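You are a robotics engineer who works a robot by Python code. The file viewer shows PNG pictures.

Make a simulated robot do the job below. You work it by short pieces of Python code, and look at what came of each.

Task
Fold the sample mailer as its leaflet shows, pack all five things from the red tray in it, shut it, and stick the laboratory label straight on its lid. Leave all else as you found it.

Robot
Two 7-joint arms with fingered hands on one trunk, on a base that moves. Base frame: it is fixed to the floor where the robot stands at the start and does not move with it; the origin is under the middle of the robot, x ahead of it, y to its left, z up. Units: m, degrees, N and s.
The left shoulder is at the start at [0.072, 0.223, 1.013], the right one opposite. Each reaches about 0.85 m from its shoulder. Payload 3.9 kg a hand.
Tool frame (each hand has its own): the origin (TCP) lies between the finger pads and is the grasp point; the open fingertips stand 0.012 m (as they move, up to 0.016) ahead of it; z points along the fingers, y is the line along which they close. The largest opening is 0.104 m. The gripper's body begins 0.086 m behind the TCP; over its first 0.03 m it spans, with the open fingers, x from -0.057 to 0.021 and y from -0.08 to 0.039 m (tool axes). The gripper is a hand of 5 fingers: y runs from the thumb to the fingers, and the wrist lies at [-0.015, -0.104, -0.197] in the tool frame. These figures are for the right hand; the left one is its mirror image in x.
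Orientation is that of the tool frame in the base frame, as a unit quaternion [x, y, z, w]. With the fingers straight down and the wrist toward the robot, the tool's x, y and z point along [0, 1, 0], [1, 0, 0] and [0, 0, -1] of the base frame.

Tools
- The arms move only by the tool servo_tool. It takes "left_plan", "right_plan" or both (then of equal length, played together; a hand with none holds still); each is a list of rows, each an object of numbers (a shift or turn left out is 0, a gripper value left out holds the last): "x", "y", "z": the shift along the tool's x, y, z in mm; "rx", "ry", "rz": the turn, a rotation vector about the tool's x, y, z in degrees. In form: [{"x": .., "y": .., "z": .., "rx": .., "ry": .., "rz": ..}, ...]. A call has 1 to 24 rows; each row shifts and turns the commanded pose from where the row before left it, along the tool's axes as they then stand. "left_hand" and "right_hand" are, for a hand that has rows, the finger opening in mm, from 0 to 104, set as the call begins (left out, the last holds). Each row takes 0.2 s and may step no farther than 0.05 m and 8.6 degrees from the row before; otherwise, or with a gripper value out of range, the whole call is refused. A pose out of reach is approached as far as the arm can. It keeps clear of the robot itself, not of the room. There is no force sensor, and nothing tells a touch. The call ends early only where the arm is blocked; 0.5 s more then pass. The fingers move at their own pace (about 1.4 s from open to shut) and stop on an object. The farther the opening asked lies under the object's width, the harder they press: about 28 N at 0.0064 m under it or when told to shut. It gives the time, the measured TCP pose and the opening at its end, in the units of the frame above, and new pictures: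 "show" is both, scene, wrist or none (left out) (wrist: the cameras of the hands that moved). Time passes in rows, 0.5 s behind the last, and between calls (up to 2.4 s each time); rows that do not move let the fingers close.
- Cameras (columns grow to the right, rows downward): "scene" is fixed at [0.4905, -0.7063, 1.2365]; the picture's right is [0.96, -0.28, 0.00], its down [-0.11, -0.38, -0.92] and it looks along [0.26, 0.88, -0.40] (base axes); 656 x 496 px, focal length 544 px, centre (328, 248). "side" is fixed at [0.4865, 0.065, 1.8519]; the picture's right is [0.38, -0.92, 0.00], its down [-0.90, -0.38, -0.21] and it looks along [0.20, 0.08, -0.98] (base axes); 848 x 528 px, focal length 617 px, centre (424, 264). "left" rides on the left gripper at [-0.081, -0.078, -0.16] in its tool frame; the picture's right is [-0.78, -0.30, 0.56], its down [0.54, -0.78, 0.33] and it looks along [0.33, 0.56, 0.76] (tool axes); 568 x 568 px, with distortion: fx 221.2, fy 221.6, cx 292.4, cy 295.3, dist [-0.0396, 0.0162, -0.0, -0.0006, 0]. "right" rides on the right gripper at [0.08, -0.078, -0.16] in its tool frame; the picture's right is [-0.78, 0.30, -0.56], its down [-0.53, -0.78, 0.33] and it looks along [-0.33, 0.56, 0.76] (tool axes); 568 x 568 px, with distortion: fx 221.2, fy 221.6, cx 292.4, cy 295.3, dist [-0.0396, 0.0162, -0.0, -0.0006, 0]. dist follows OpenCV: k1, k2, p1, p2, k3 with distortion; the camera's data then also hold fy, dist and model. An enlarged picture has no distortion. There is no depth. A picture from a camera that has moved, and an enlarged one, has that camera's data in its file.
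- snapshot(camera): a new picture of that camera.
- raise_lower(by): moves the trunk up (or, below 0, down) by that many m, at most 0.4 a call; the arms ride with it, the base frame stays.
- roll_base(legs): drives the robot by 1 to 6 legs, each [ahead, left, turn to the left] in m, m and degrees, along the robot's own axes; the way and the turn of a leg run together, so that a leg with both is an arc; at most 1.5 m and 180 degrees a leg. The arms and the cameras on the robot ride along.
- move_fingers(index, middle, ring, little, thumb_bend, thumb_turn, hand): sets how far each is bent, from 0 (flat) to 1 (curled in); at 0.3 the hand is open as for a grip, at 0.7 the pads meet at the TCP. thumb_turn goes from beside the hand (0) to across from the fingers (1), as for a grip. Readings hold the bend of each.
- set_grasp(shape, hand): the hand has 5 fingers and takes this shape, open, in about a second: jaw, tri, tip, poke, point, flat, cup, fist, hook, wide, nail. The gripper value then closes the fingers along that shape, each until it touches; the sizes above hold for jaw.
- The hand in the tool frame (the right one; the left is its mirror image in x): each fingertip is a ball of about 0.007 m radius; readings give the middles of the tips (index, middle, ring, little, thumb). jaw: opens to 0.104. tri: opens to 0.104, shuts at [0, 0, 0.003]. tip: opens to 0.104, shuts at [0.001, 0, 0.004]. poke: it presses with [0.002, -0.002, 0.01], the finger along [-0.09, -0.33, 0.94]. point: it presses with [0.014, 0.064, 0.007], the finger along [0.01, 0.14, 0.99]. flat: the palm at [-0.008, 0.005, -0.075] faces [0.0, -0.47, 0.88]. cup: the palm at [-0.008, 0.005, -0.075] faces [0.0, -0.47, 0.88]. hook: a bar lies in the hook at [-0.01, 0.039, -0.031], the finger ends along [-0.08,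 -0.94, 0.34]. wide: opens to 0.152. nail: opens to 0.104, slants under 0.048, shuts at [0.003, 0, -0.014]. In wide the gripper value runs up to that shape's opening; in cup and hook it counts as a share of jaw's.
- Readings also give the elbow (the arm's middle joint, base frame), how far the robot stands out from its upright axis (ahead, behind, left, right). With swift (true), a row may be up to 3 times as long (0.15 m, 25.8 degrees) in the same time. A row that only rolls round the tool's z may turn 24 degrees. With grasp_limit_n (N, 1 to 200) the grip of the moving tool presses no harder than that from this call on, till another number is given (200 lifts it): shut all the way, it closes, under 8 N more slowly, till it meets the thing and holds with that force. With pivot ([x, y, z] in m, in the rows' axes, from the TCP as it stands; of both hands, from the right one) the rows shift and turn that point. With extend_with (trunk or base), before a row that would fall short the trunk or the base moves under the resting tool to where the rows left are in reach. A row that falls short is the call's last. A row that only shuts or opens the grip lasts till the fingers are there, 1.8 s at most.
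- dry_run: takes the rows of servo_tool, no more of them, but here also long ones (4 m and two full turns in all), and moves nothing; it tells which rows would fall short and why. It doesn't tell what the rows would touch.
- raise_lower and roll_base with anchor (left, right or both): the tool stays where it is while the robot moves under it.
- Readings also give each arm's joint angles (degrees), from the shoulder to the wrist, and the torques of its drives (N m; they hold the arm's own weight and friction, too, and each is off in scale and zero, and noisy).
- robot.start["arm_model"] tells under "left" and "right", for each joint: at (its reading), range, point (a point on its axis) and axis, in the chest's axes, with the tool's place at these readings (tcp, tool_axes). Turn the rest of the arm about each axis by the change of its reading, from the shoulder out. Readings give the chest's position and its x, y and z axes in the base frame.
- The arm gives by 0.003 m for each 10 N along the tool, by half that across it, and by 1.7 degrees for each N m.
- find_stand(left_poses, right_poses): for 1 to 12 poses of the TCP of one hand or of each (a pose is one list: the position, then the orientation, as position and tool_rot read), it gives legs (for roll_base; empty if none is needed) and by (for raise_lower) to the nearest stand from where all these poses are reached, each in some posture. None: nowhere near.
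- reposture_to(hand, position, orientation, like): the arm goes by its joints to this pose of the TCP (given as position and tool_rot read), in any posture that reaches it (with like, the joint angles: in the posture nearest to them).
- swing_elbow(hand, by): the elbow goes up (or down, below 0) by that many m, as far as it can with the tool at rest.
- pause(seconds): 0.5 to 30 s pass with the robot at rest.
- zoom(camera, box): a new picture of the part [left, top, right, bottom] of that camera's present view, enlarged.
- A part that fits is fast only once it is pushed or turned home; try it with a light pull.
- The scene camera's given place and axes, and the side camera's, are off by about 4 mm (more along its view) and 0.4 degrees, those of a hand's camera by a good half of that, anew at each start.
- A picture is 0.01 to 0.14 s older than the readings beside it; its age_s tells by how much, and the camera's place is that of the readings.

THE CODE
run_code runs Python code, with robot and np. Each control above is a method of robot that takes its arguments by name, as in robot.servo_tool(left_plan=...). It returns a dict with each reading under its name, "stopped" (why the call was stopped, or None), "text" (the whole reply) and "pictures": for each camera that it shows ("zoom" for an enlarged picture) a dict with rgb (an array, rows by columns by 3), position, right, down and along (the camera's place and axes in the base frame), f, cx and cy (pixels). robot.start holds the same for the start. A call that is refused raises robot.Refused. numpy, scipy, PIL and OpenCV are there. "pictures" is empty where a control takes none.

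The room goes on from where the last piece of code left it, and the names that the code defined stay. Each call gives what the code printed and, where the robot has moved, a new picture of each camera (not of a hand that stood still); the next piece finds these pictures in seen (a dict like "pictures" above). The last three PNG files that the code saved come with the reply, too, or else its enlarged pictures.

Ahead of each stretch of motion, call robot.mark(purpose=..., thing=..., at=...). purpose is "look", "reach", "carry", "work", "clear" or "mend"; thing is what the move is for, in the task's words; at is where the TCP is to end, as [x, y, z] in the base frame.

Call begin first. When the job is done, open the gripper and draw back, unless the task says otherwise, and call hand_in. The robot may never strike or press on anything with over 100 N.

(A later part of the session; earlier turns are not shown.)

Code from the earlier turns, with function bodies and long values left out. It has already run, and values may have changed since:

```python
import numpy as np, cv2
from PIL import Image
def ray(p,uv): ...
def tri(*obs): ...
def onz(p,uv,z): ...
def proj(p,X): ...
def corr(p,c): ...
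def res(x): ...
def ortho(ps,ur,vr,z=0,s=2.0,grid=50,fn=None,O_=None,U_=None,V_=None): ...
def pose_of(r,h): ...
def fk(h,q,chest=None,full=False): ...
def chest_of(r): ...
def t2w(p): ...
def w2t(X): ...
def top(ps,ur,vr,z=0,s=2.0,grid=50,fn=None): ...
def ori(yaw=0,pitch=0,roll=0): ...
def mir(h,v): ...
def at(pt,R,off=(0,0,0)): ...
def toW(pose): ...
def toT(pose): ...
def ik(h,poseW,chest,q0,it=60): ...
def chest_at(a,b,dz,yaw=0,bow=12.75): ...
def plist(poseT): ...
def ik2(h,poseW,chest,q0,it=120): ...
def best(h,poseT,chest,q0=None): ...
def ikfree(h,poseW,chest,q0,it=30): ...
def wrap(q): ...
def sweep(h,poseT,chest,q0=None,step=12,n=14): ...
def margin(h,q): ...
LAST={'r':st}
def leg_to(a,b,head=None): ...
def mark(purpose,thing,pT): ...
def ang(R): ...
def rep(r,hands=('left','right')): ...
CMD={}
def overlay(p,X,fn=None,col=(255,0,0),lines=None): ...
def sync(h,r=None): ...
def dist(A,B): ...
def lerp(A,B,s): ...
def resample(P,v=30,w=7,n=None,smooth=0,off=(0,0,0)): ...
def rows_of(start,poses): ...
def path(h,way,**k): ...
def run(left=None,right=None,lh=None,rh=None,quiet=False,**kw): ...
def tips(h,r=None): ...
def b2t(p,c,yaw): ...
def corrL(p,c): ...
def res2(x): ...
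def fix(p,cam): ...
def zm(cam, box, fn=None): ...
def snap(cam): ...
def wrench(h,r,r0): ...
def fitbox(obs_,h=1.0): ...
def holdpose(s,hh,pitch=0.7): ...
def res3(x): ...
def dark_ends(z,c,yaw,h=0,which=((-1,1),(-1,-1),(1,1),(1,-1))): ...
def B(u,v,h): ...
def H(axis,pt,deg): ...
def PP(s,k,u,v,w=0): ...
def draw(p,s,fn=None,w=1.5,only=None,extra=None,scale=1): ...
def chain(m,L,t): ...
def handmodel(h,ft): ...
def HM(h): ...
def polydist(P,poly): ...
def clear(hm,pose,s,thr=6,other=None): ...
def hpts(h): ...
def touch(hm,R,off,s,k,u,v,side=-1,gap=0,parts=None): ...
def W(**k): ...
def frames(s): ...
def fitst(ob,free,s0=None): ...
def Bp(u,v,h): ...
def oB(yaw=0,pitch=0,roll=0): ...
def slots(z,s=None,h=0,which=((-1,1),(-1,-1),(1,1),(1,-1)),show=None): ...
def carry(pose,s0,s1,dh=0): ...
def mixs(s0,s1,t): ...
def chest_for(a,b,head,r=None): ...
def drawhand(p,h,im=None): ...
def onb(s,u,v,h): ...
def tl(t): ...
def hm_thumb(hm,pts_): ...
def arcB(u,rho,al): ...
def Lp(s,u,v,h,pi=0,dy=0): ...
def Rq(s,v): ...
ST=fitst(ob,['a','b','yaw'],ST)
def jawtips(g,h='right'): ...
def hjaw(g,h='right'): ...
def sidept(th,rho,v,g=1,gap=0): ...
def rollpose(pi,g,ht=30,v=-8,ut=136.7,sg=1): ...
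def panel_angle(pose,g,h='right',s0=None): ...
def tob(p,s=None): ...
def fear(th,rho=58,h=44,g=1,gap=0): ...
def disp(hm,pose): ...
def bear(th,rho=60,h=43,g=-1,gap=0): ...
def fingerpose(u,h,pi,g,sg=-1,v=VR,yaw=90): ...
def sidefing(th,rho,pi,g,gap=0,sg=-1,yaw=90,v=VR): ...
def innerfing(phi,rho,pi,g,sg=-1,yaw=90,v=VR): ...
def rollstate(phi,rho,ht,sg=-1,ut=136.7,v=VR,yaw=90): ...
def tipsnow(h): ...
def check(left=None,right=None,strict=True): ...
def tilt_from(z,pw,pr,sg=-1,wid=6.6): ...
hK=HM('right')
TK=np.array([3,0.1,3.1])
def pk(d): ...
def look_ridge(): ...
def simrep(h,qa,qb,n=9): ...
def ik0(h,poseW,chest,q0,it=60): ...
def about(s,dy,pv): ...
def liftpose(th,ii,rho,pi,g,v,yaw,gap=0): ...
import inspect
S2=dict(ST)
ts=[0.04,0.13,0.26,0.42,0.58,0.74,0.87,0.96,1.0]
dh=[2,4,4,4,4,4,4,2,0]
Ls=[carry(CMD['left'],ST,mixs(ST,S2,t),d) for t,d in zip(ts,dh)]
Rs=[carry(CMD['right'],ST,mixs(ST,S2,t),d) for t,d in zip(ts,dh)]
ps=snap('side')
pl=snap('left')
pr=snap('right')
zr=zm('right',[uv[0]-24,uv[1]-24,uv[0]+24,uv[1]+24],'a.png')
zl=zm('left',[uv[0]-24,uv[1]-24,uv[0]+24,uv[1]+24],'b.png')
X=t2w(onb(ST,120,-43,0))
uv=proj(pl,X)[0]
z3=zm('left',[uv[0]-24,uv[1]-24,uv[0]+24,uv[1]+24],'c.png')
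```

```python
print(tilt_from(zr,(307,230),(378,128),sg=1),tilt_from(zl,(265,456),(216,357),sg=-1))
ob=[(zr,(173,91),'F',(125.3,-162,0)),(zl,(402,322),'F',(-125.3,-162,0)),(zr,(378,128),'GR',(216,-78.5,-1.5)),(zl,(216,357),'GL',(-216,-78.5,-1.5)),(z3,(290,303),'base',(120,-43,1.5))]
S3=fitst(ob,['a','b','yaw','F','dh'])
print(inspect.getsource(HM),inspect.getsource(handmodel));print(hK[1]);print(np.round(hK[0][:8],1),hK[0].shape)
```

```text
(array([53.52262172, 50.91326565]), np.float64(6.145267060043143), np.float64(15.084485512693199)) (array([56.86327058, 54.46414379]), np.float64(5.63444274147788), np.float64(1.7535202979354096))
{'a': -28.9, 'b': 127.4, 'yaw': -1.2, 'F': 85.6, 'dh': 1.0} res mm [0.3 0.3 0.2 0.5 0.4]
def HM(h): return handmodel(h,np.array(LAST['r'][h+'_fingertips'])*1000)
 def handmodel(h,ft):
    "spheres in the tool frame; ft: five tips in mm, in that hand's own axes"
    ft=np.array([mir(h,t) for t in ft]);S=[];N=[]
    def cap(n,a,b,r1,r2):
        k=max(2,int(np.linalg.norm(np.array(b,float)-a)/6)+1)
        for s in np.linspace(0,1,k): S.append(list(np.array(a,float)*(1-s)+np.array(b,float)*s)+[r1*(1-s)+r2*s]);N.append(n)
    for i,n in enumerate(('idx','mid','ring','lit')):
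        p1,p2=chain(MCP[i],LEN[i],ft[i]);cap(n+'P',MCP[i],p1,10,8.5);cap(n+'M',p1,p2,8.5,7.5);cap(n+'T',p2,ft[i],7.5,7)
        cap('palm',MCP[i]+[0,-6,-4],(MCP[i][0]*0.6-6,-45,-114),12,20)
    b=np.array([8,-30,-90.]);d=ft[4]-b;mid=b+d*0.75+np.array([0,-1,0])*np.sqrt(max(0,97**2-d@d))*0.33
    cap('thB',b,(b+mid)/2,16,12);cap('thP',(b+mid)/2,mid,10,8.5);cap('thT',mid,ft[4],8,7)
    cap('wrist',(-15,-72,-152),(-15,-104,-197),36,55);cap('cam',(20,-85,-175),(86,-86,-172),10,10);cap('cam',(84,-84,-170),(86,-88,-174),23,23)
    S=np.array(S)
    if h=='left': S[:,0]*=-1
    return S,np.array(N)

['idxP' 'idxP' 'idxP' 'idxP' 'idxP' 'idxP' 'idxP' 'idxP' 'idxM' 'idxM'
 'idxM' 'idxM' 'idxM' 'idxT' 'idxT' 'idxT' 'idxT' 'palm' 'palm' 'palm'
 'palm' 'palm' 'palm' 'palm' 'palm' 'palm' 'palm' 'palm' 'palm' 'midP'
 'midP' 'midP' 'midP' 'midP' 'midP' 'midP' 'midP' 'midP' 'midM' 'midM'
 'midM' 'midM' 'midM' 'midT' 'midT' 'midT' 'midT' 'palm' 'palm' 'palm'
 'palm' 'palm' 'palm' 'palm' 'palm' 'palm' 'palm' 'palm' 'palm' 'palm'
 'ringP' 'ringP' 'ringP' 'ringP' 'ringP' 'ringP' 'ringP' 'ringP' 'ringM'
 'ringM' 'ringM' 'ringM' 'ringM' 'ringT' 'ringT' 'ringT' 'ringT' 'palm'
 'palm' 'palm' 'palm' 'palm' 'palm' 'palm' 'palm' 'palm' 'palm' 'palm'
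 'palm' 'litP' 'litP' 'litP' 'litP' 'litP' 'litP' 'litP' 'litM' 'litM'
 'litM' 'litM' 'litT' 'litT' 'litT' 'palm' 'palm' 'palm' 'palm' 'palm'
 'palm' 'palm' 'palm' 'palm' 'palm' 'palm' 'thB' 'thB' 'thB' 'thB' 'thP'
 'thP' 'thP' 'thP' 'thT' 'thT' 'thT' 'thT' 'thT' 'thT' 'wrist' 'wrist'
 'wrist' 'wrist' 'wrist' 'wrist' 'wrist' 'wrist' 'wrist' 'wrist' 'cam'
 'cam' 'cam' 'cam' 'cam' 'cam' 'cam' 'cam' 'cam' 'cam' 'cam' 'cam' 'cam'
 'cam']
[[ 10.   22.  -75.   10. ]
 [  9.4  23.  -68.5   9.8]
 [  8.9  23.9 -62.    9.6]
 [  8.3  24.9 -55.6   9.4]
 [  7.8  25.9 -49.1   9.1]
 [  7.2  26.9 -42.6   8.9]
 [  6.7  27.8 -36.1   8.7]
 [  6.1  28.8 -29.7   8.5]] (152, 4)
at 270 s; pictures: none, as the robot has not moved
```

```python
ST.update(S3)
hKL=(hK[0]*np.array([-1,1,1,1]),hK[1]);TKL=np.array(TK)*[-1,1,1]
hRn=HM('right');ch=chest_of(LAST['r']);q0=np.array(LAST['r']['left_joint angles'])
def gap(hm1,p1,hm2,p2):
    (S,N),(S2,N2)=hm1,hm2
    d=np.linalg.norm((p1[0]+S[:,:3]@p1[1].T)[:,None]-(p2[0]+S2[:,:3]@p2[1].T)[None],axis=2)-S[:,3:4]-S2[:,3];i,j=np.unravel_index(d.argmin(),d.shape);return round(d[i,j]),N[i],N2[j]
for y in(-75,-60,-45,-35):
  for p in(10,20):
    for ro in(0,-12,12):
        P=at(onb(ST,122.3,-62,90),oB(y,p,ro),TKL)
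        print(y,p,ro,gap(hKL,P,hRn,CMD['right']),best('left',P,ch,q0)[:2],np.round(P[1][:,2],2),clear(hKL,P,ST,3))
```

```text
-75 10 0 (0, np.str_('ringP'), np.str_('palm')) (22, array([  67.,    8.,  -62.,   68., -101.,   58.,  150.])) [ 0.17  0.04 -0.98] ['SR:idxT 2', 'GR:idxT 1', 'IR:idxT 1']
-75 10 -12 (-9, np.str_('ringP'), np.str_('palm')) (27, array([ 73.,   6., -70.,  55., -80.,  59., 144.])) [ 0.22 -0.16 -0.96] ['SR:idxT 2', 'GR:idxT 1', 'IR:idxT 1']
-75 10 12 (8, np.str_('ringP'), np.str_('palm')) (21, array([  59.,    7.,  -54.,   78., -121.,   61.,  151.])) [ 0.12  0.24 -0.96] ['SR:idxT 2', 'GR:idxT 1', 'IR:idxT 1']
-75 20 0 (3, np.str_('ringP'), np.str_('palm')) (28, array([ 62.,  12., -60.,  72., -96.,  50., 143.])) [ 0.33  0.08 -0.94] ['SR:idxT 2', 'GR:idxT 1', 'IR:idxT 2']
-75 20 -12 (-6, np.str_('ringP'), np.str_('palm')) (31, array([ 66.,  10., -64.,  61., -79.,  53., 140.])) [ 0.38 -0.11 -0.92] ['SR:idxT 2', 'GR:idxT 1', 'IR:idxT 2']
-75 20 12 (12, np.str_('ringP'), np.str_('palm')) (28, array([  56.,   11.,  -54.,   80., -113.,   50.,  144.])) [ 0.29  0.27 -0.92] ['SR:idxT 2', 'GR:idxT 1', 'IR:idxT 2']
-60 10 0 (1, np.str_('ringP'), np.str_('palm')) (10, array([  50.,   -2.,  -37.,   78., -137.,   72.,  161.])) [ 0.15  0.08 -0.98] ['SR:idxT 2', 'GR:idxT 1', 'IR:idxT 1']
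-60 10 -12 (-7, np.str_('ringP'), np.str_('palm')) (10, array([  53.,   -1.,  -36.,   69., -124.,   71.,  162.])) [ 0.25 -0.1  -0.96] ['SR:idxT 2', 'GR:idxT 1', 'IR:idxT 1']
-60 10 12 (8, np.str_('ringP'), np.str_('palm')) (10, array([  48.,   -2.,  -41.,   84., -148.,   70.,  161.])) [ 0.05  0.26 -0.96] ['SR:idxT 2', 'GR:idxT 1', 'IR:idxT 1']
-60 20 0 (6, np.str_('ringP'), np.str_('palm')) (15, array([  44.,    0.,  -34.,   83., -134.,   63.,  157.])) [ 0.3   0.16 -0.94] ['SR:idxT 2', 'GR:idxT 1', 'IR:idxT 2']
-60 20 -12 (-2, np.str_('ringP'), np.str_('palm')) (13, array([  46.,    1.,  -33.,   76., -123.,   64.,  159.])) [ 0.39 -0.01 -0.92] ['SR:idxT 2', 'GR:idxT 1', 'IR:idxT 2']
-60 20 12 (13, np.str_('ringP'), np.str_('palm')) (16, array([  42.,    1.,  -37.,   88., -144.,   61.,  155.])) [ 0.21  0.34 -0.92] ['SR:idxT 2', 'GR:idxT 1', 'IR:idxT 2']
-45 10 0 (2, np.str_('midP'), np.str_('palm')) (0, array([  42.,  -10.,  -29.,   84., -159.,   76.,  171.])) [ 0.13  0.12 -0.98] ['SR:idxT 2', 'GR:idxT 1', 'IR:idxT 1']
-45 10 -12 (-3, np.str_('midP'), np.str_('palm')) (1, array([  43.,  -11.,  -22.,   80., -151.,   77.,  170.])) [ 0.27 -0.03 -0.96] ['SR:idxT 2', 'GR:idxT 1', 'IR:idxT 1']
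-45 10 12 (7, np.str_('midP'), np.str_('palm')) (-99, array([  43.,   -8.,  -38.,   87., -164.,   75.,  172.])) [-0.02  0.27 -0.96] ['SR:idxT 2', 'GR:idxT 1', 'IR:idxT 1']
-45 20 0 (8, np.str_('midP'), np.str_('palm')) (5, array([  35.,   -9.,  -27.,   90., -159.,   67.,  167.])) [ 0.25  0.24 -0.94] ['SR:idxT 2', 'GR:idxT 1', 'IR:idxT 2']
-45 20 -12 (3, np.str_('midP'), np.str_('palm')) (5, array([  35.,  -10.,  -20.,   86., -150.,   68.,  167.])) [ 0.38  0.1  -0.92] ['SR:idxT 2', 'GR:idxT 1', 'IR:idxT 1']
-45 20 12 (13, np.str_('midP'), np.str_('palm')) (-99, array([  37.,   -5.,  -36.,   93., -164.,   64.,  171.])) [ 0.11  0.38 -0.92] ['SR:idxT 2', 'GR:idxT 1', 'IR:idxT 2']
-35 10 0 (1, np.str_('midP'), np.str_('palm')) (-99, array([  38.,  -14.,  -27.,   87., -164.,   77.,  172.])) [ 0.1   0.14 -0.98] ['SR:idxT 2', 'GR:idxT 1', 'IR:idxT 1']
-35 10 -12 (-3, np.str_('midP'), np.str_('palm')) (-99, array([  37.,  -18.,  -17.,   84., -164.,   78.,  172.])) [ 0.27  0.02 -0.96] ['SR:idxT 2', 'GR:idxT 1', 'IR:idxT 1']
-35 10 12 (5, np.str_('midP'), np.str_('palm')) (-99, array([  40.,  -11.,  -38.,   89., -164.,   77.,  172.])) [-0.06  0.26 -0.96] ['SR:idxT 2', 'GR:idxT 1', 'IR:idxT 1']
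-35 20 0 (8, np.str_('midP'), np.str_('palm')) (-99, array([  31.,  -13.,  -27.,   93., -164.,   67.,  172.])) [ 0.2   0.28 -0.94] ['SR:idxT 3', 'GR:idxT 1', 'IR:idxT 2']
-35 20 -12 (4, np.str_('midP'), np.str_('palm')) (-99, array([  30.,  -16.,  -18.,   91., -164.,   68.,  172.])) [ 0.36  0.16 -0.92] ['SR:idxT 2', 'GR:idxT 1', 'IR:idxT 1']
-35 20 12 (12, np.str_('midP'), np.str_('palm')) (-99, array([  33.,   -9.,  -36.,   95., -164.,   67.,  172.])) [ 0.04  0.39 -0.92] ['SR:idxT 3', 'GR:idxT 1', 'IR:idxT 2']
at 270 s; pictures: none, as the robot has not moved
```

```python
RK=oB(-78,20,20)
PK=lambda u,v,h: at(onb(ST,u,v,h),RK,TKL)
for h in(110,91,85): print(gap(hKL,PK(122.3,-63,h),hRn,CMD['right']),best('left',PK(122.3,-63,h),ch,q0)[:2])
print(np.round(RK[:,2],2))
mid=PK(70,-60,122)
L1=path('left',[(CMD['left'][0]+[0,0,76],CMD['left'][1]),(onb(ST,-60,-35,125),oB(-86,7,7)),mid],v=[22,36,36],smooth=0.6)
hj=hjaw(44,'left')
for P in L1: print(np.round(tob(P[0])),clear(hj,P,ST,8,(hRn,CMD['right'])))
check(left=L1+path('left',[mid],n=1)[:0]+[PK(122.3,-63,100)])
```

```text
(29, np.str_('ringP'), np.str_('palm')) (30, array([  57.,   13.,  -55.,   85., -116.,   50.,  141.]))
(19, np.str_('ringP'), np.str_('palm')) (32, array([  55.,   13.,  -56.,   83., -116.,   48.,  140.]))
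(17, np.str_('ringP'), np.str_('palm')) (32, array([  55.,   13.,  -56.,   83., -115.,   47.,  139.]))
[ 0.28  0.38 -0.88]
[-121.  -19.   51.] []
[-121.  -19.   73.] []
[-120.  -19.   94.] []
[-103.  -24.  110.] []
[-71. -32. 120.] []
[-37. -39. 124.] []
[ -2. -46. 124.] []
[ 33. -52. 125.] []
[ 68. -58. 125.] ['OTHER midT-palm 23']
at 270 s; pictures: scene, side
```

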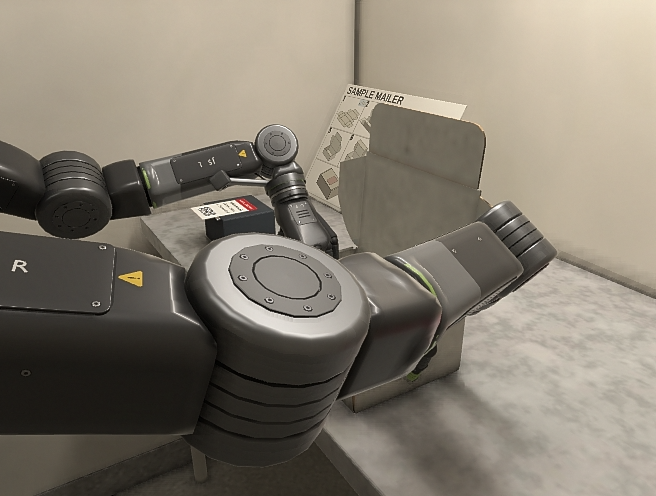

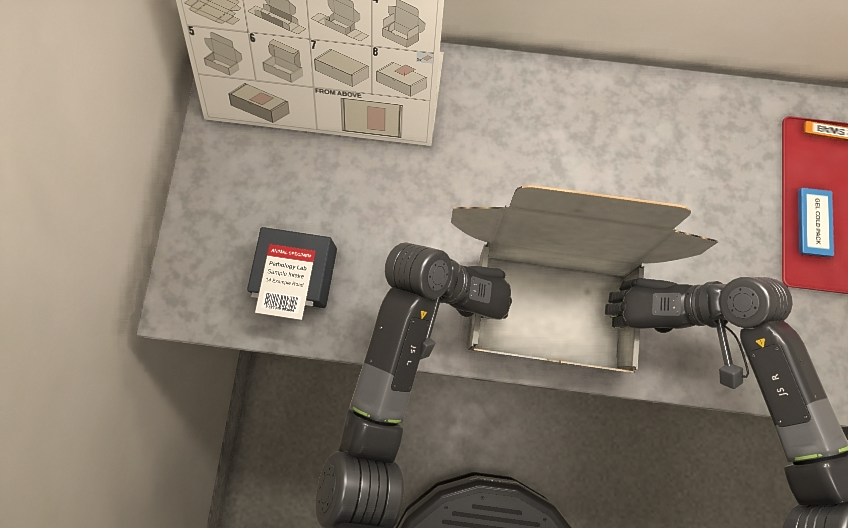

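```python
mid=PK(45,-58,122)
mark('reach','right ridge of the mailer',PK(122.3,-63,100)[0])
r=run(left=[CMD['left']]*2,right=path('right',[(CMD['right'][0]+[0,0,-2],CMD['right'][1])],n=2),lh=44,quiet=True)
print(r['left_opening'])
L1=path('left',[(CMD['left'][0]+[0,0,76],CMD['left'][1]),(onb(ST,-60,-35,125),oB(-86,7,7)),mid],v=[22,36,36],smooth=0.6)
r=run(left=L1,grasp_limit_n=200)
r=robot.set_grasp(shape='poke',hand='left');LAST['r']=r
L2=path('left',[PK(105,-63,112),PK(122.3,-63,100)],v=25,smooth=0.5)
check(left=L2)
r=run(left=L2)
print(np.round([tob(p) for p in tipsnow('left')],1),r['left_fingertips'])
pr=snap('right');X=t2w(onb(ST,122,-63,88));uv=proj(pr,X)[0]
zr=zm('right',[uv[0]-45,uv[1]-45,uv[0]+45,uv[1]+45],'a.png')
```

```text
0.0438
t 274.3 stopped: None
left [ 13.4  69.6 125.9] [-79.3  19.7  19.7]  meas-cmd [ 0.1 -0.4  0.2] rot [-0.4  0.2  0. ] fk-meas [-0.9 -0.2  1.1] open 0.0438 
   q [45.6, 11.6, -31.6, 89.6, -118.2, 67.4, 128.3] tq [15.62, -0.7, 4.7, 5.41, 0.55, -0.91, 0.04] elbow [-295. -223.  135.]
t 277.3 stopped: None
left [ 87.8  63.3 102. ] [-79.3  19.7  19.7]  meas-cmd [-2.6 -0.  -1.7] rot [-0.4  0.2  0. ] fk-meas [ 1.5 -1.2  2.2] open 0.0001 
   q [49.1, 7.1, -43.7, 84.2, -122.1, 57.5, 134.9] tq [16.25, -2.33, 5.11, 5.15, 0.4, -1.07, 0.04] elbow [-267. -206.  146.]
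[[122.4 -62.8  99.5]
 [101.5 -72.  145.5]
 [ 94.  -60.8 157.5]
 [ 88.2 -51.1 166.5]
 [108.  -82.9 135.5]] [[-0.0025, 0.001, 0.0029], [0.0096, -0.0047, -0.0467], [0.0253, -0.0067, -0.0556], [0.0382, -0.0091, -0.062], [-0.0056, -0.0027, -0.0411]]
at 277 s; pictures: scene, left, side, a.png
```

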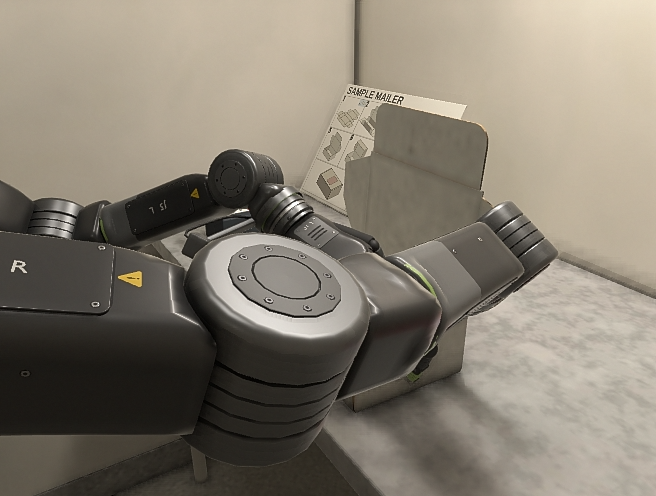

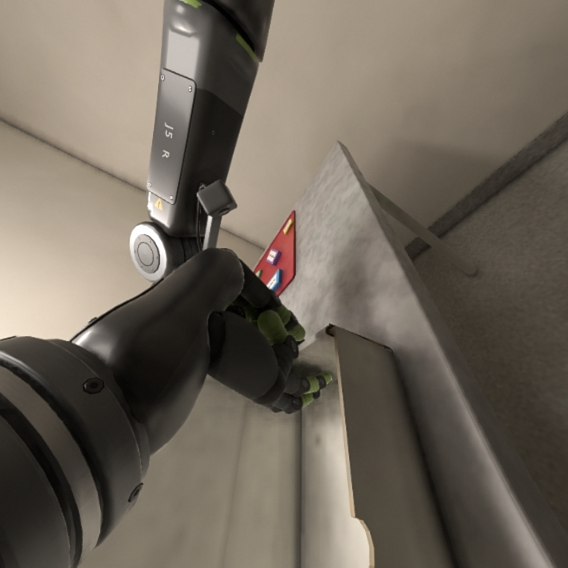

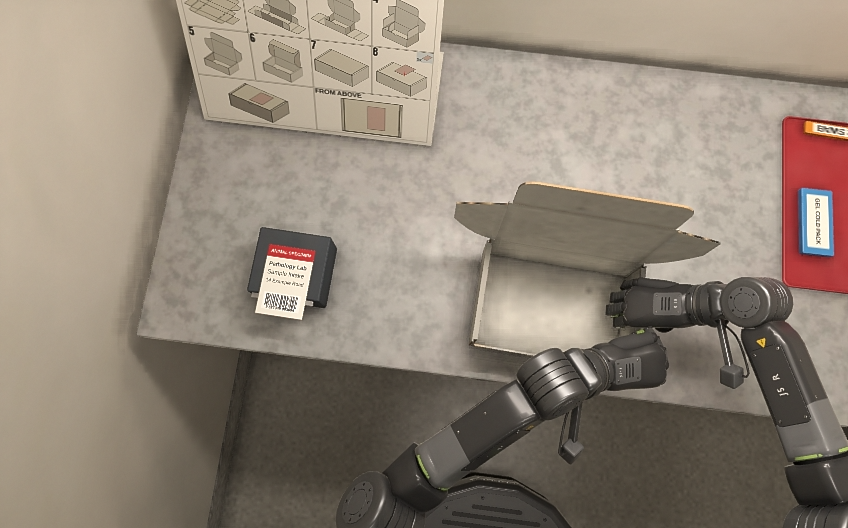

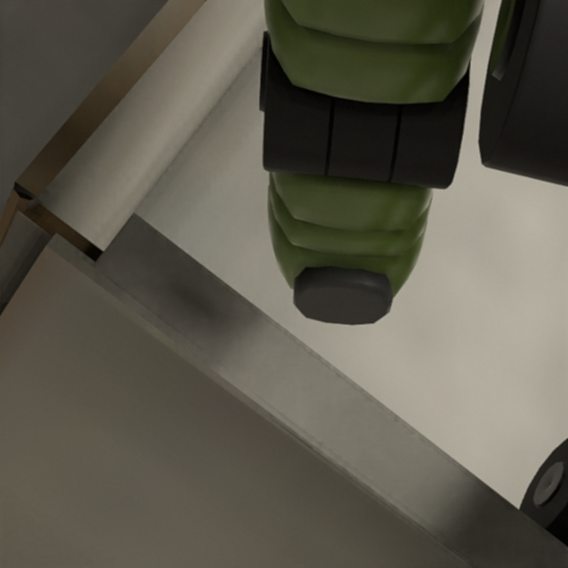

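```python
ps=snap('side')
zs=zm('side',[440,170,740,400]);draw(zs,ST,'a.png',only=['base','F','SL','GL','B'])
draw(pr,ST,'b.png',only=['base','F','SL','GL','SR','GR'],scale=2)
draw(zr,ST,'c.png',only=['F','SR','GR'],extra=[onb(ST,122.3,-63,81),tipsnow('left')[0]])
```

```text
at 277 s; pictures: scene, side, a.png, b.png, c.png
```

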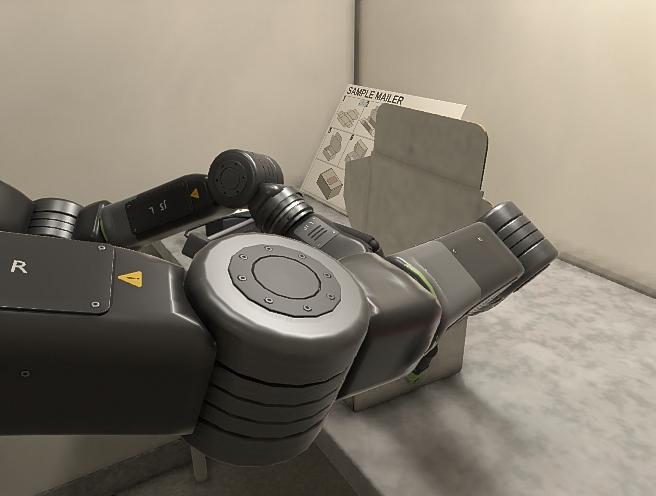

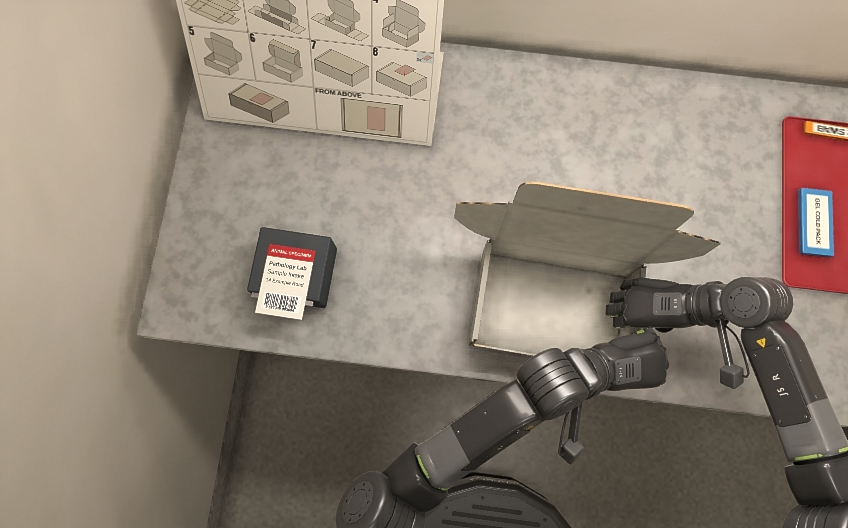

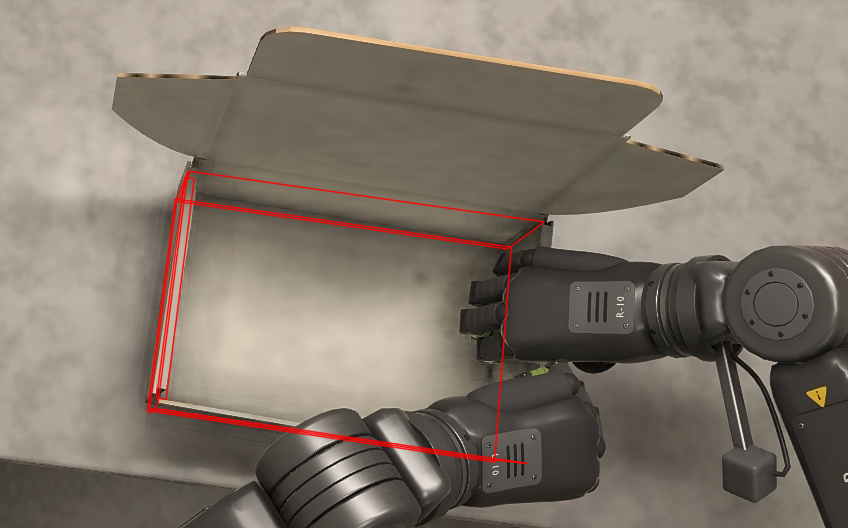

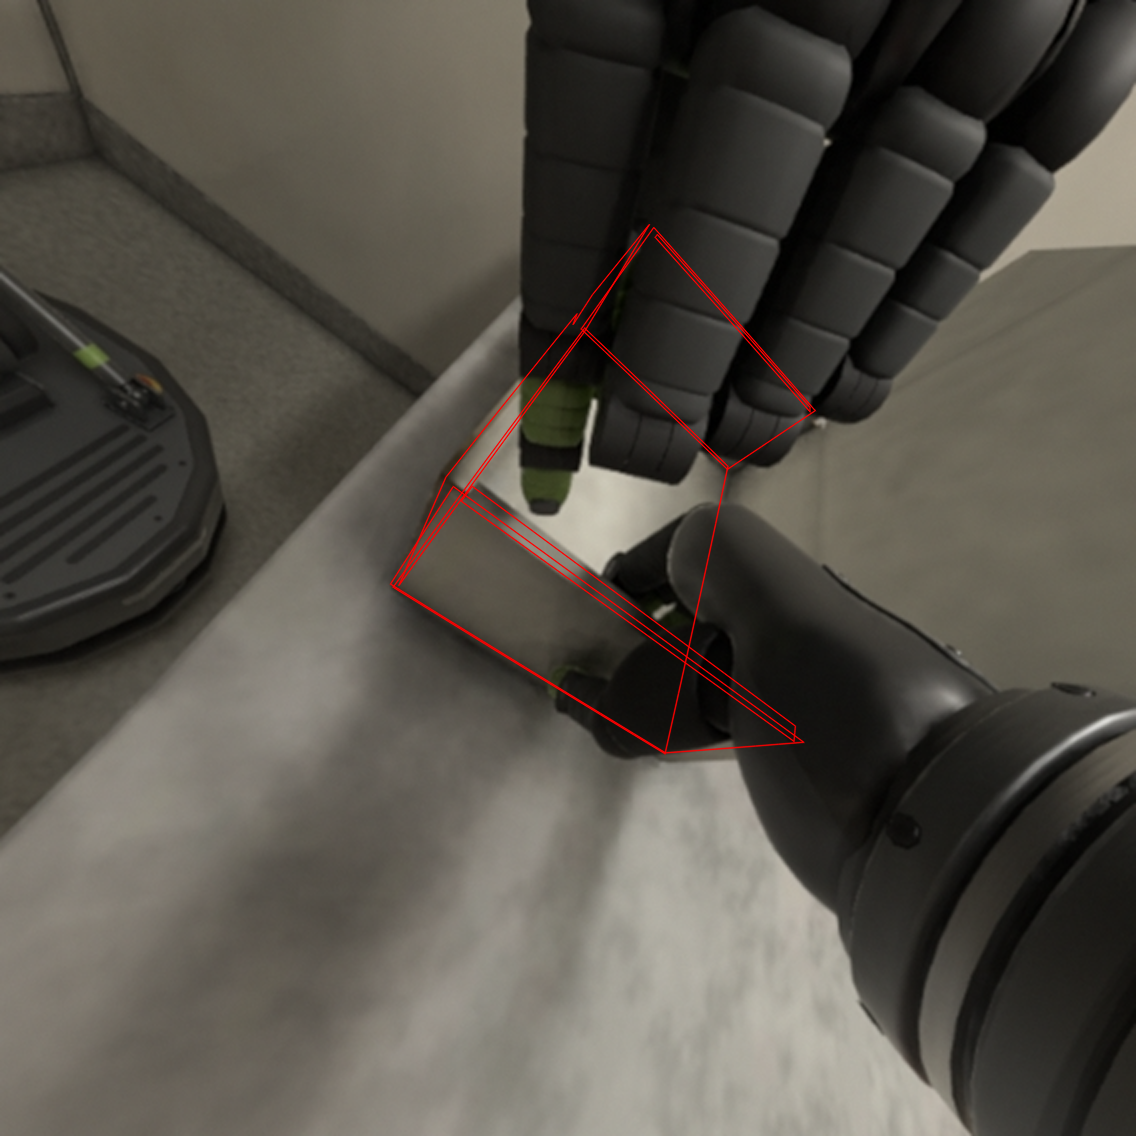

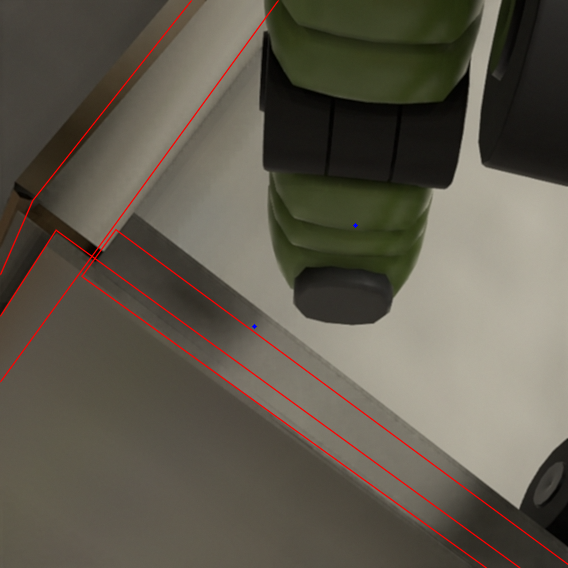

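```python
wd=RK@np.array([15,-104,-197.]);wd[2]=0;print(wd);wd/=np.linalg.norm(wd)
r0=LAST['r']
def PR(d,k=0.35):
    P=PK(122.0,-63,91-d);return P[0]+wd*k*max(d,0),P[1]
mark('work','right ridge of the mailer',PR(15)[0])
r=run(right=[CMD['right']],grasp_limit_n=12,quiet=True)
L=path('left',[PR(0),PR(15)],v=[6,5])
r=run(left=L)
print(wrench('left',r,r0),np.round([tob(p) for p in tipsnow('left')][0],1))
pr=snap('right');X=t2w(onb(ST,122,-68,84));uv=proj(pr,X)[0]
zr=zm('right',[uv[0]-35,uv[1]-35,uv[0]+35,uv[1]+35],'a.png')
pl=snap('left');X=t2w(onb(ST,120,-20,10));uv=proj(pl,X)[0]
z3=zm('left',[uv[0]-60,uv[1]-60,uv[0]+60,uv[1]+60],'b.png')
```

```text
[-155.29345147  -67.207867      0.        ]
t 279.5 stopped: None
left [84.8 62.  89.2] [-79.   20.8  20.3]  meas-cmd [-0.6  0.8  9.5] rot [ 0.4 -0.6 -0. ] fk-meas [-0.5 -0.9  2.1] open 0.0001 
   q [47.1, 7.9, -43.5, 84.2, -121.5, 55.2, 132.6] tq [7.26, 0.96, -0.2, 0.13, -0.25, 1.67, 0.08] elbow [-269. -212.  137.]
[ -0.4  -2.7 -15.8] [119.  -64.   74.5]
at 279 s; pictures: scene, left, side, a.png, b.png
```

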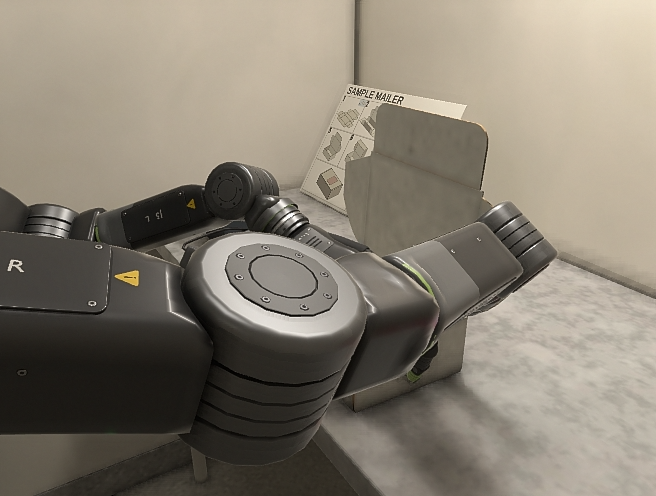

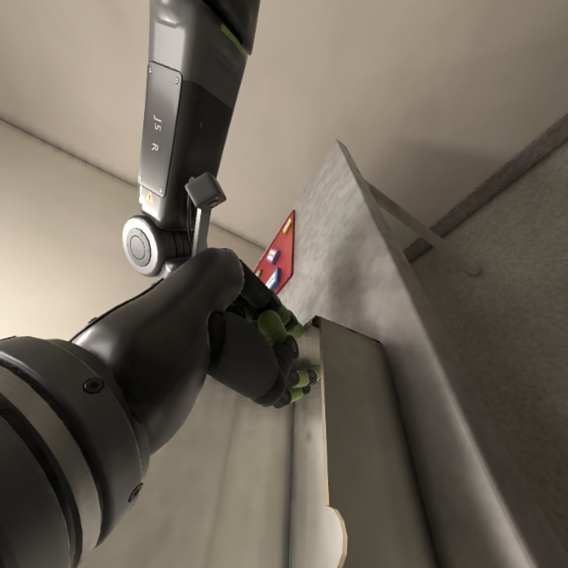

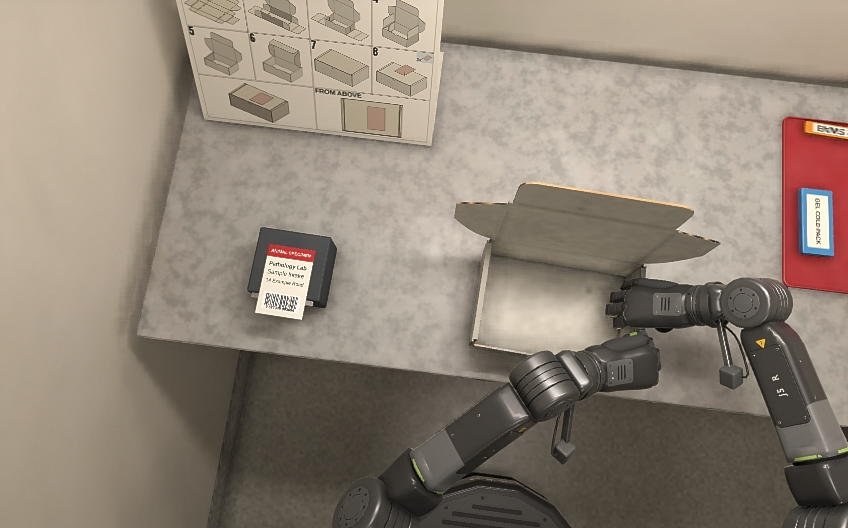

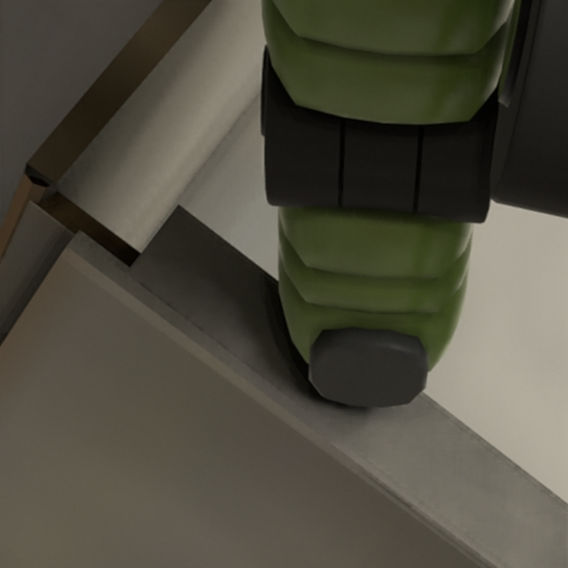

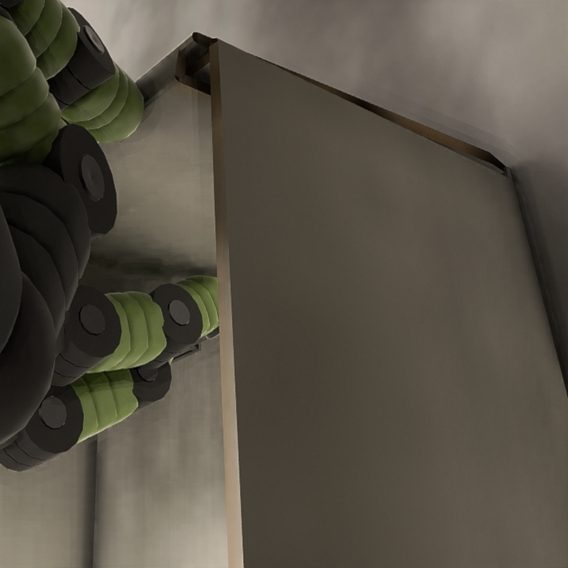

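```python
print(tilt_from(zr,(130,266),(179,205),sg=1))
print(np.round([tob(p) for p in tips('left')][0],1),r['left_fingertips'][0])
ob=[(zr,(179,205),'GR',(216,-78.5,-1.5))]
c=tob(w2t(zr['position']));o,d=ray(zr,(179,205));dd=tob(w2t(o+d*0.1))-c
for h in(81,82,83): print(np.round(c+dd*(h-c[2])/dd[2],1))
```

```text
(array([52.84006347, 50.46251092]), np.float64(5.681461204515597), np.float64(6.569553370866757))
[119.8 -62.6  85.9] [-0.0015, 0.0036, 0.0034]
[120.  -77.6  81. ]
[120.8 -77.6  82. ]
[121.7 -77.6  83. ]
at 279 s; pictures: none, as the robot has not moved
```

```python
P=CMD['left'];L=path('left',[(P[0]+[0,0,-19]+wd*1.0,P[1])],v=5)
r=run(left=L)
print(wrench('left',r,r0),np.round([tob(p) for p in tips('left')][0],1),r['left_fingertips'][0])
pr=snap('right');X=t2w(onb(ST,122,-68,84));uv=proj(pr,X)[0]
zr=zm('right',[uv[0]-35,uv[1]-35,uv[0]+35,uv[1]+35],'a.png')
```

```text
t 280.8 stopped: None
left [87.7 61.6 88.4] [-78.3  22.7  21. ]  meas-cmd [ 3.2  0.7 27.7] rot [ 1.4 -2.3  0. ] fk-meas [-0.8 -1.6  0.9] open 0.0001 
   q [46.1, 7.9, -43.2, 83.9, -120.7, 53.2, 130.8] tq [-5.36, 6.92, -7.36, -8.69, -2.17, 5.5, 0.02] elbow [-270. -220.  135.]
[ -0.3  -2.  -40.3] [124.  -62.   85.5] [-0.0008, 0.005, 0.004]
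at 281 s; pictures: scene, side, a.png
```

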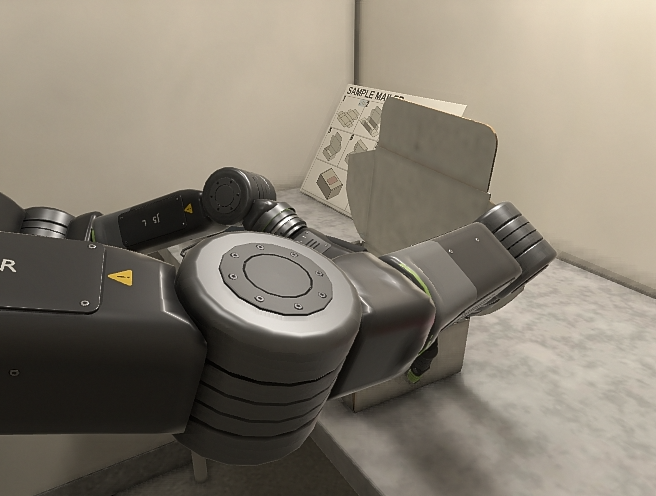

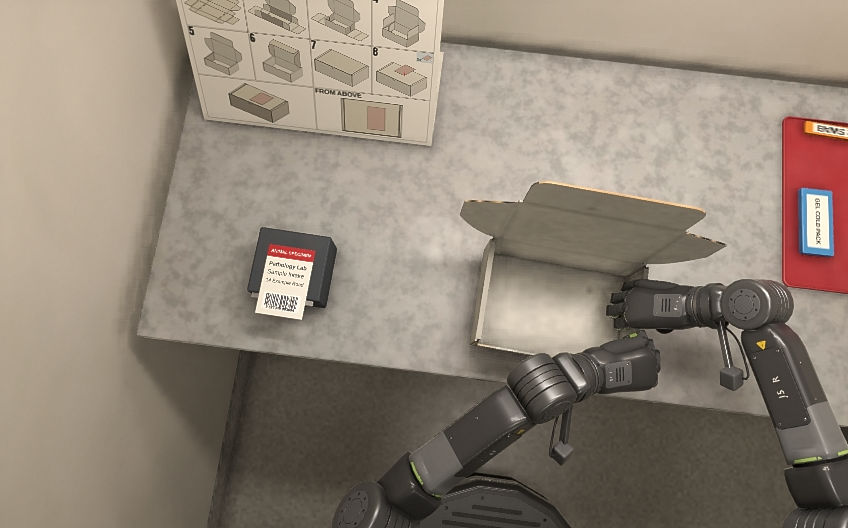

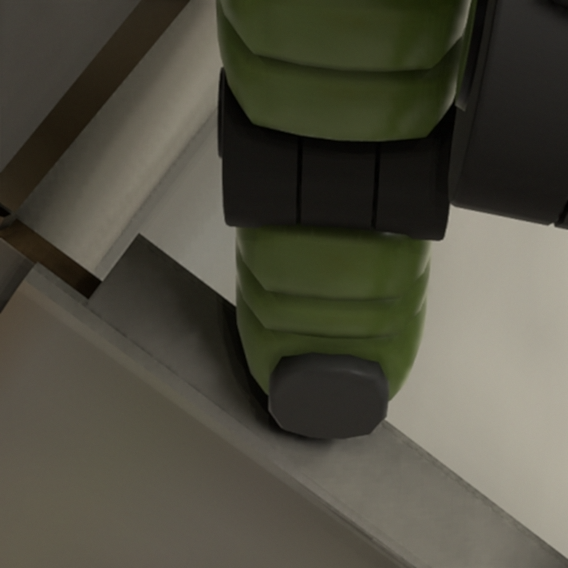

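```python
print(tilt_from(zr,(89,299),(140,235),sg=1))
P=CMD['left'];L=path('left',[(P[0]+[-3.5,0,0],P[1])],n=3)
r=run(left=L,right=[CMD['right']]*3,rh=46)
print(wrench('left',r,r0),np.round([tob(p) for p in tips('left')][0],1),r['left_fingertips'][0])
pr=snap('right');X=t2w(onb(ST,122,-68,84));uv=proj(pr,X)[0]
zr=zm('right',[uv[0]-35,uv[1]-35,uv[0]+35,uv[1]+35],'a.png')
pl=snap('left');X=t2w(onb(ST,120,43,0));uv=proj(pl,X)[0]
z3=zm('left',[uv[0]-30,uv[1]-30,uv[0]+30,uv[1]+30],'b.png')
```

```text
(array([54.13108458, 51.63513086]), np.float64(5.982719131661811), np.float64(10.891268435118185))
t 282.8 stopped: None
left [86.1 61.7 89.7] [-78.2  22.8  21.1]  meas-cmd [ 5.1  0.9 29. ] rot [ 1.6 -2.4  0. ] fk-meas [ 0.2 -0.4  2.1] open 0.0001 
   q [46.1, 8.2, -43.0, 84.2, -120.4, 53.2, 130.6] tq [-6.03, 8.16, -8.01, -9.81, -2.24, 6.52, 0.09] elbow [-273. -220.  135.]
right [101.1 122.   25.9] [89.9 -0.1  0. ]  meas-cmd [ 1.1  1.  -0.1] rot [-0.  -0.1 -0.1] fk-meas [ 1.5 -0.5  2.3] open 0.0468 
   q [74.8, 16.7, -73.9, 36.9, -72.4, 72.9, 100.8] tq [21.46, -0.19, 2.93, 1.63, 0.89, -0.08, -0.13] elbow [ 283. -150.  268.]
[ -2.2  -2.7 -42.1] [120.  -63.7  85.5] [-0.0024, 0.0021, 0.0037]
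at 283 s; pictures: scene, right, side, a.png, b.png
```

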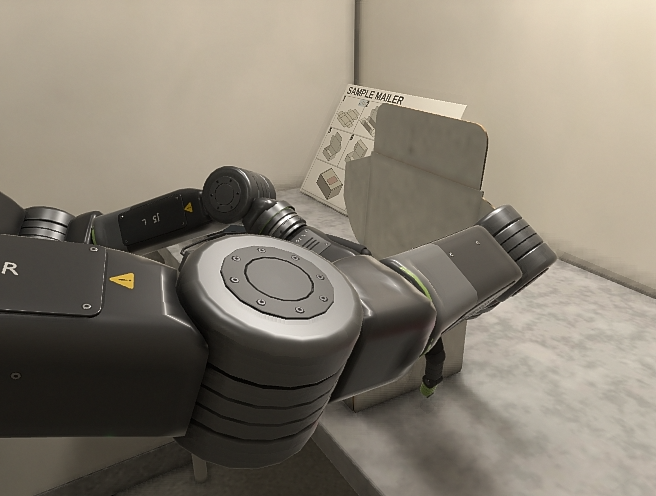

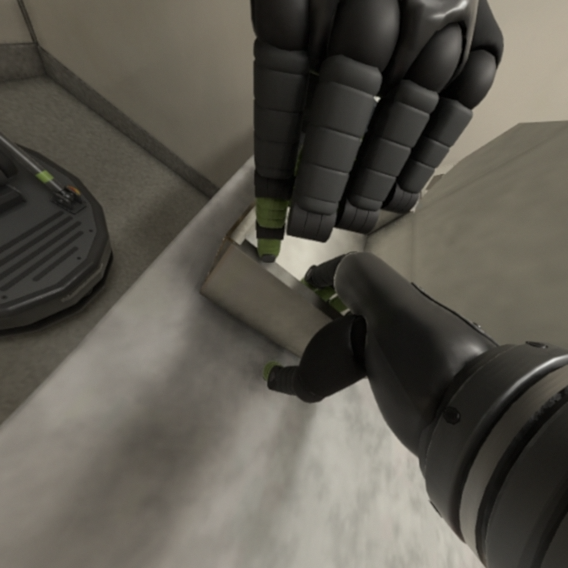

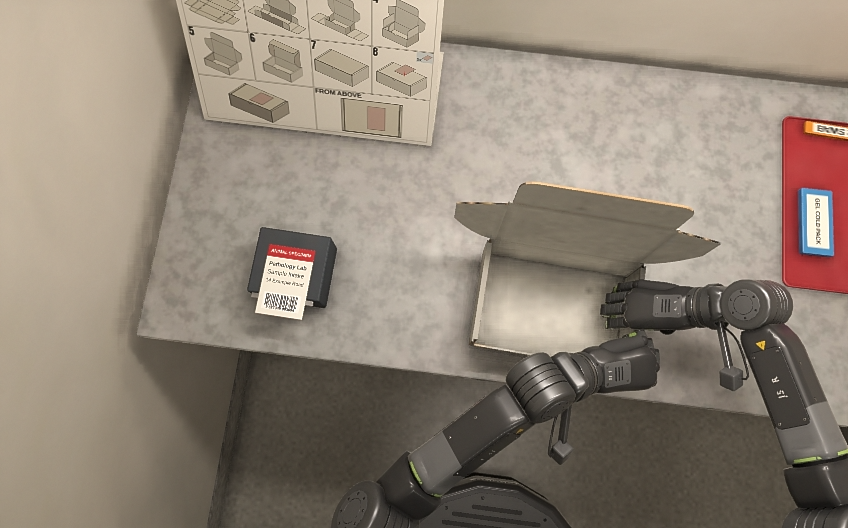

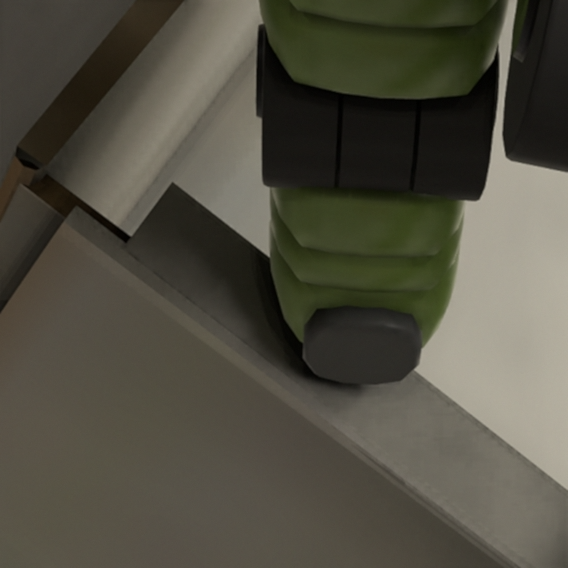

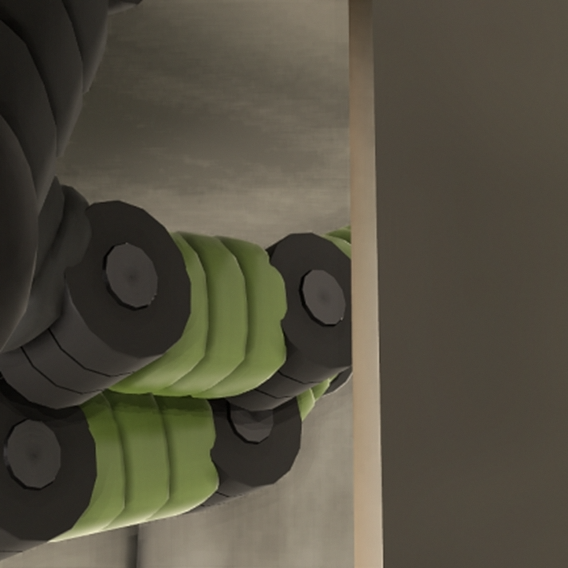

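```python
print(tilt_from(zr,(127,243),(173,183),sg=1))
mark('clear','right ridge of the mailer',PK(40,-50,125)[0])
L=path('left',[PR(0),PK(112,-63,112),at(onb(ST,30,-45,135),oB(-84,14,8),TKL)],v=[9,16,30],smooth=0.4)
check(left=L)
r=run(left=L)
pr=snap('right');X=t2w(onb(ST,125,-78,80));uv=proj(pr,X)[0]
zr=zm('right',[uv[0]-24,uv[1]-24,uv[0]+24,uv[1]+24],'a.png')
pl=snap('left');X=t2w(onb(ST,120,0,10));uv=proj(pl,X)[0]
z3=zm('left',[uv[0]-60,uv[1]-60,uv[0]+60,uv[1]+60],'b.png')
```

```text
(array([51.33703783, 49.03179055]), np.float64(5.461931634210868), np.float64(4.512414030873458))
t 285.6 stopped: None
left [ -2.7  84.4 136.3] [-85.3  14.1   7.6]  meas-cmd [-1.7  0.2 -2.1] rot [-0.4 -0.1 -0.1] fk-meas [ 1.5 -0.5  2.9] open 0.0001 
   q [59.0, 12.7, -37.7, 73.9, -103.7, 75.4, 128.5] tq [18.23, -1.24, 4.89, 4.78, 0.49, -0.79, 0.1] elbow [-298. -178.  196.]
at 286 s; pictures: scene, left, side, a.png, b.png
```

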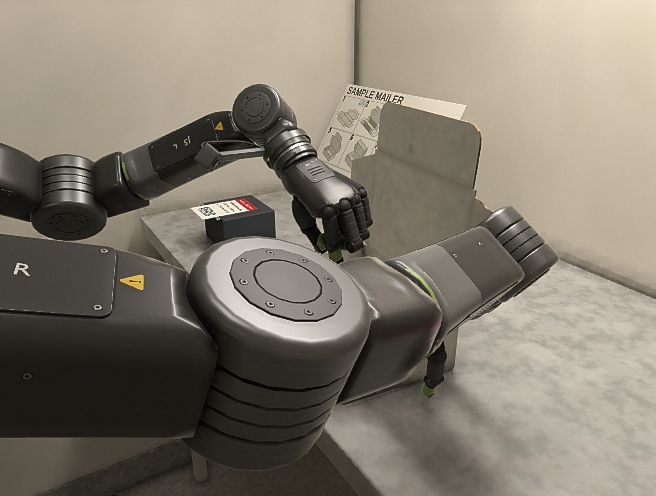

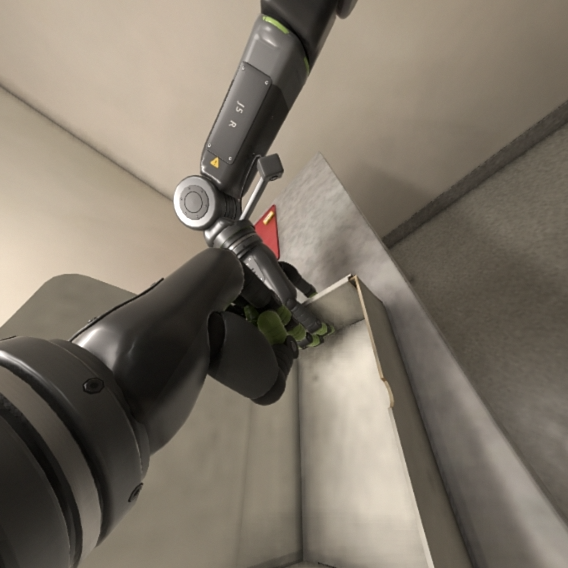

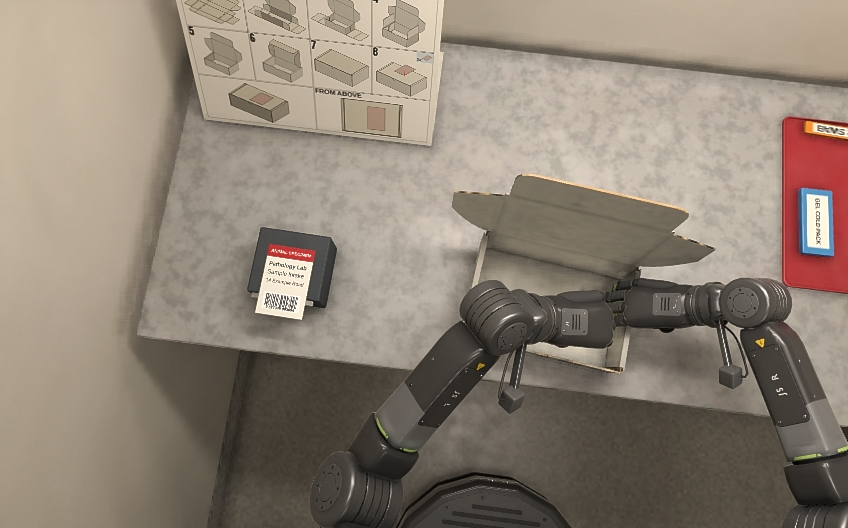

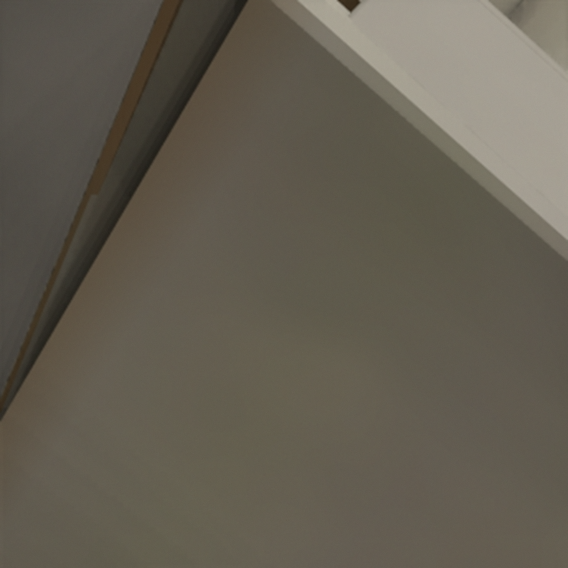

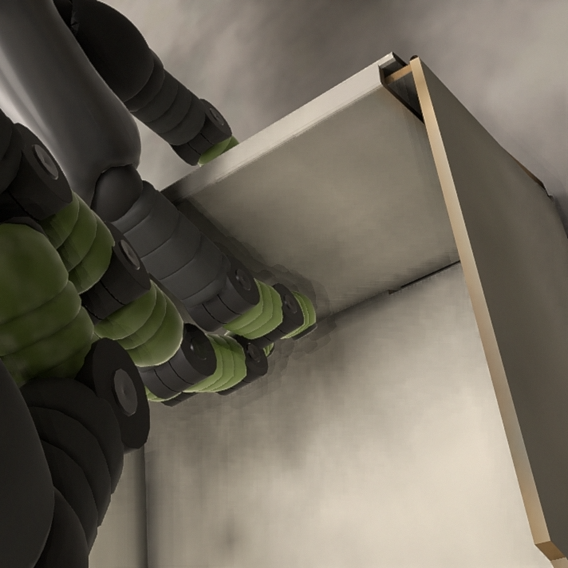

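```python
z3=zm('left',[325,295,375,345],'a.png')
uv=np.array([243,228]);zr=zm('right',[uv[0]-24,uv[1]-24,uv[0]+24,uv[1]+24],'b.png')
Image.fromarray(cv2.resize(pr['rgb'][150:450,150:450],None,fx=3,fy=3,interpolation=cv2.INTER_CUBIC)).save('c.png')
```

```text
at 286 s; pictures: a.png, b.png, c.png
```

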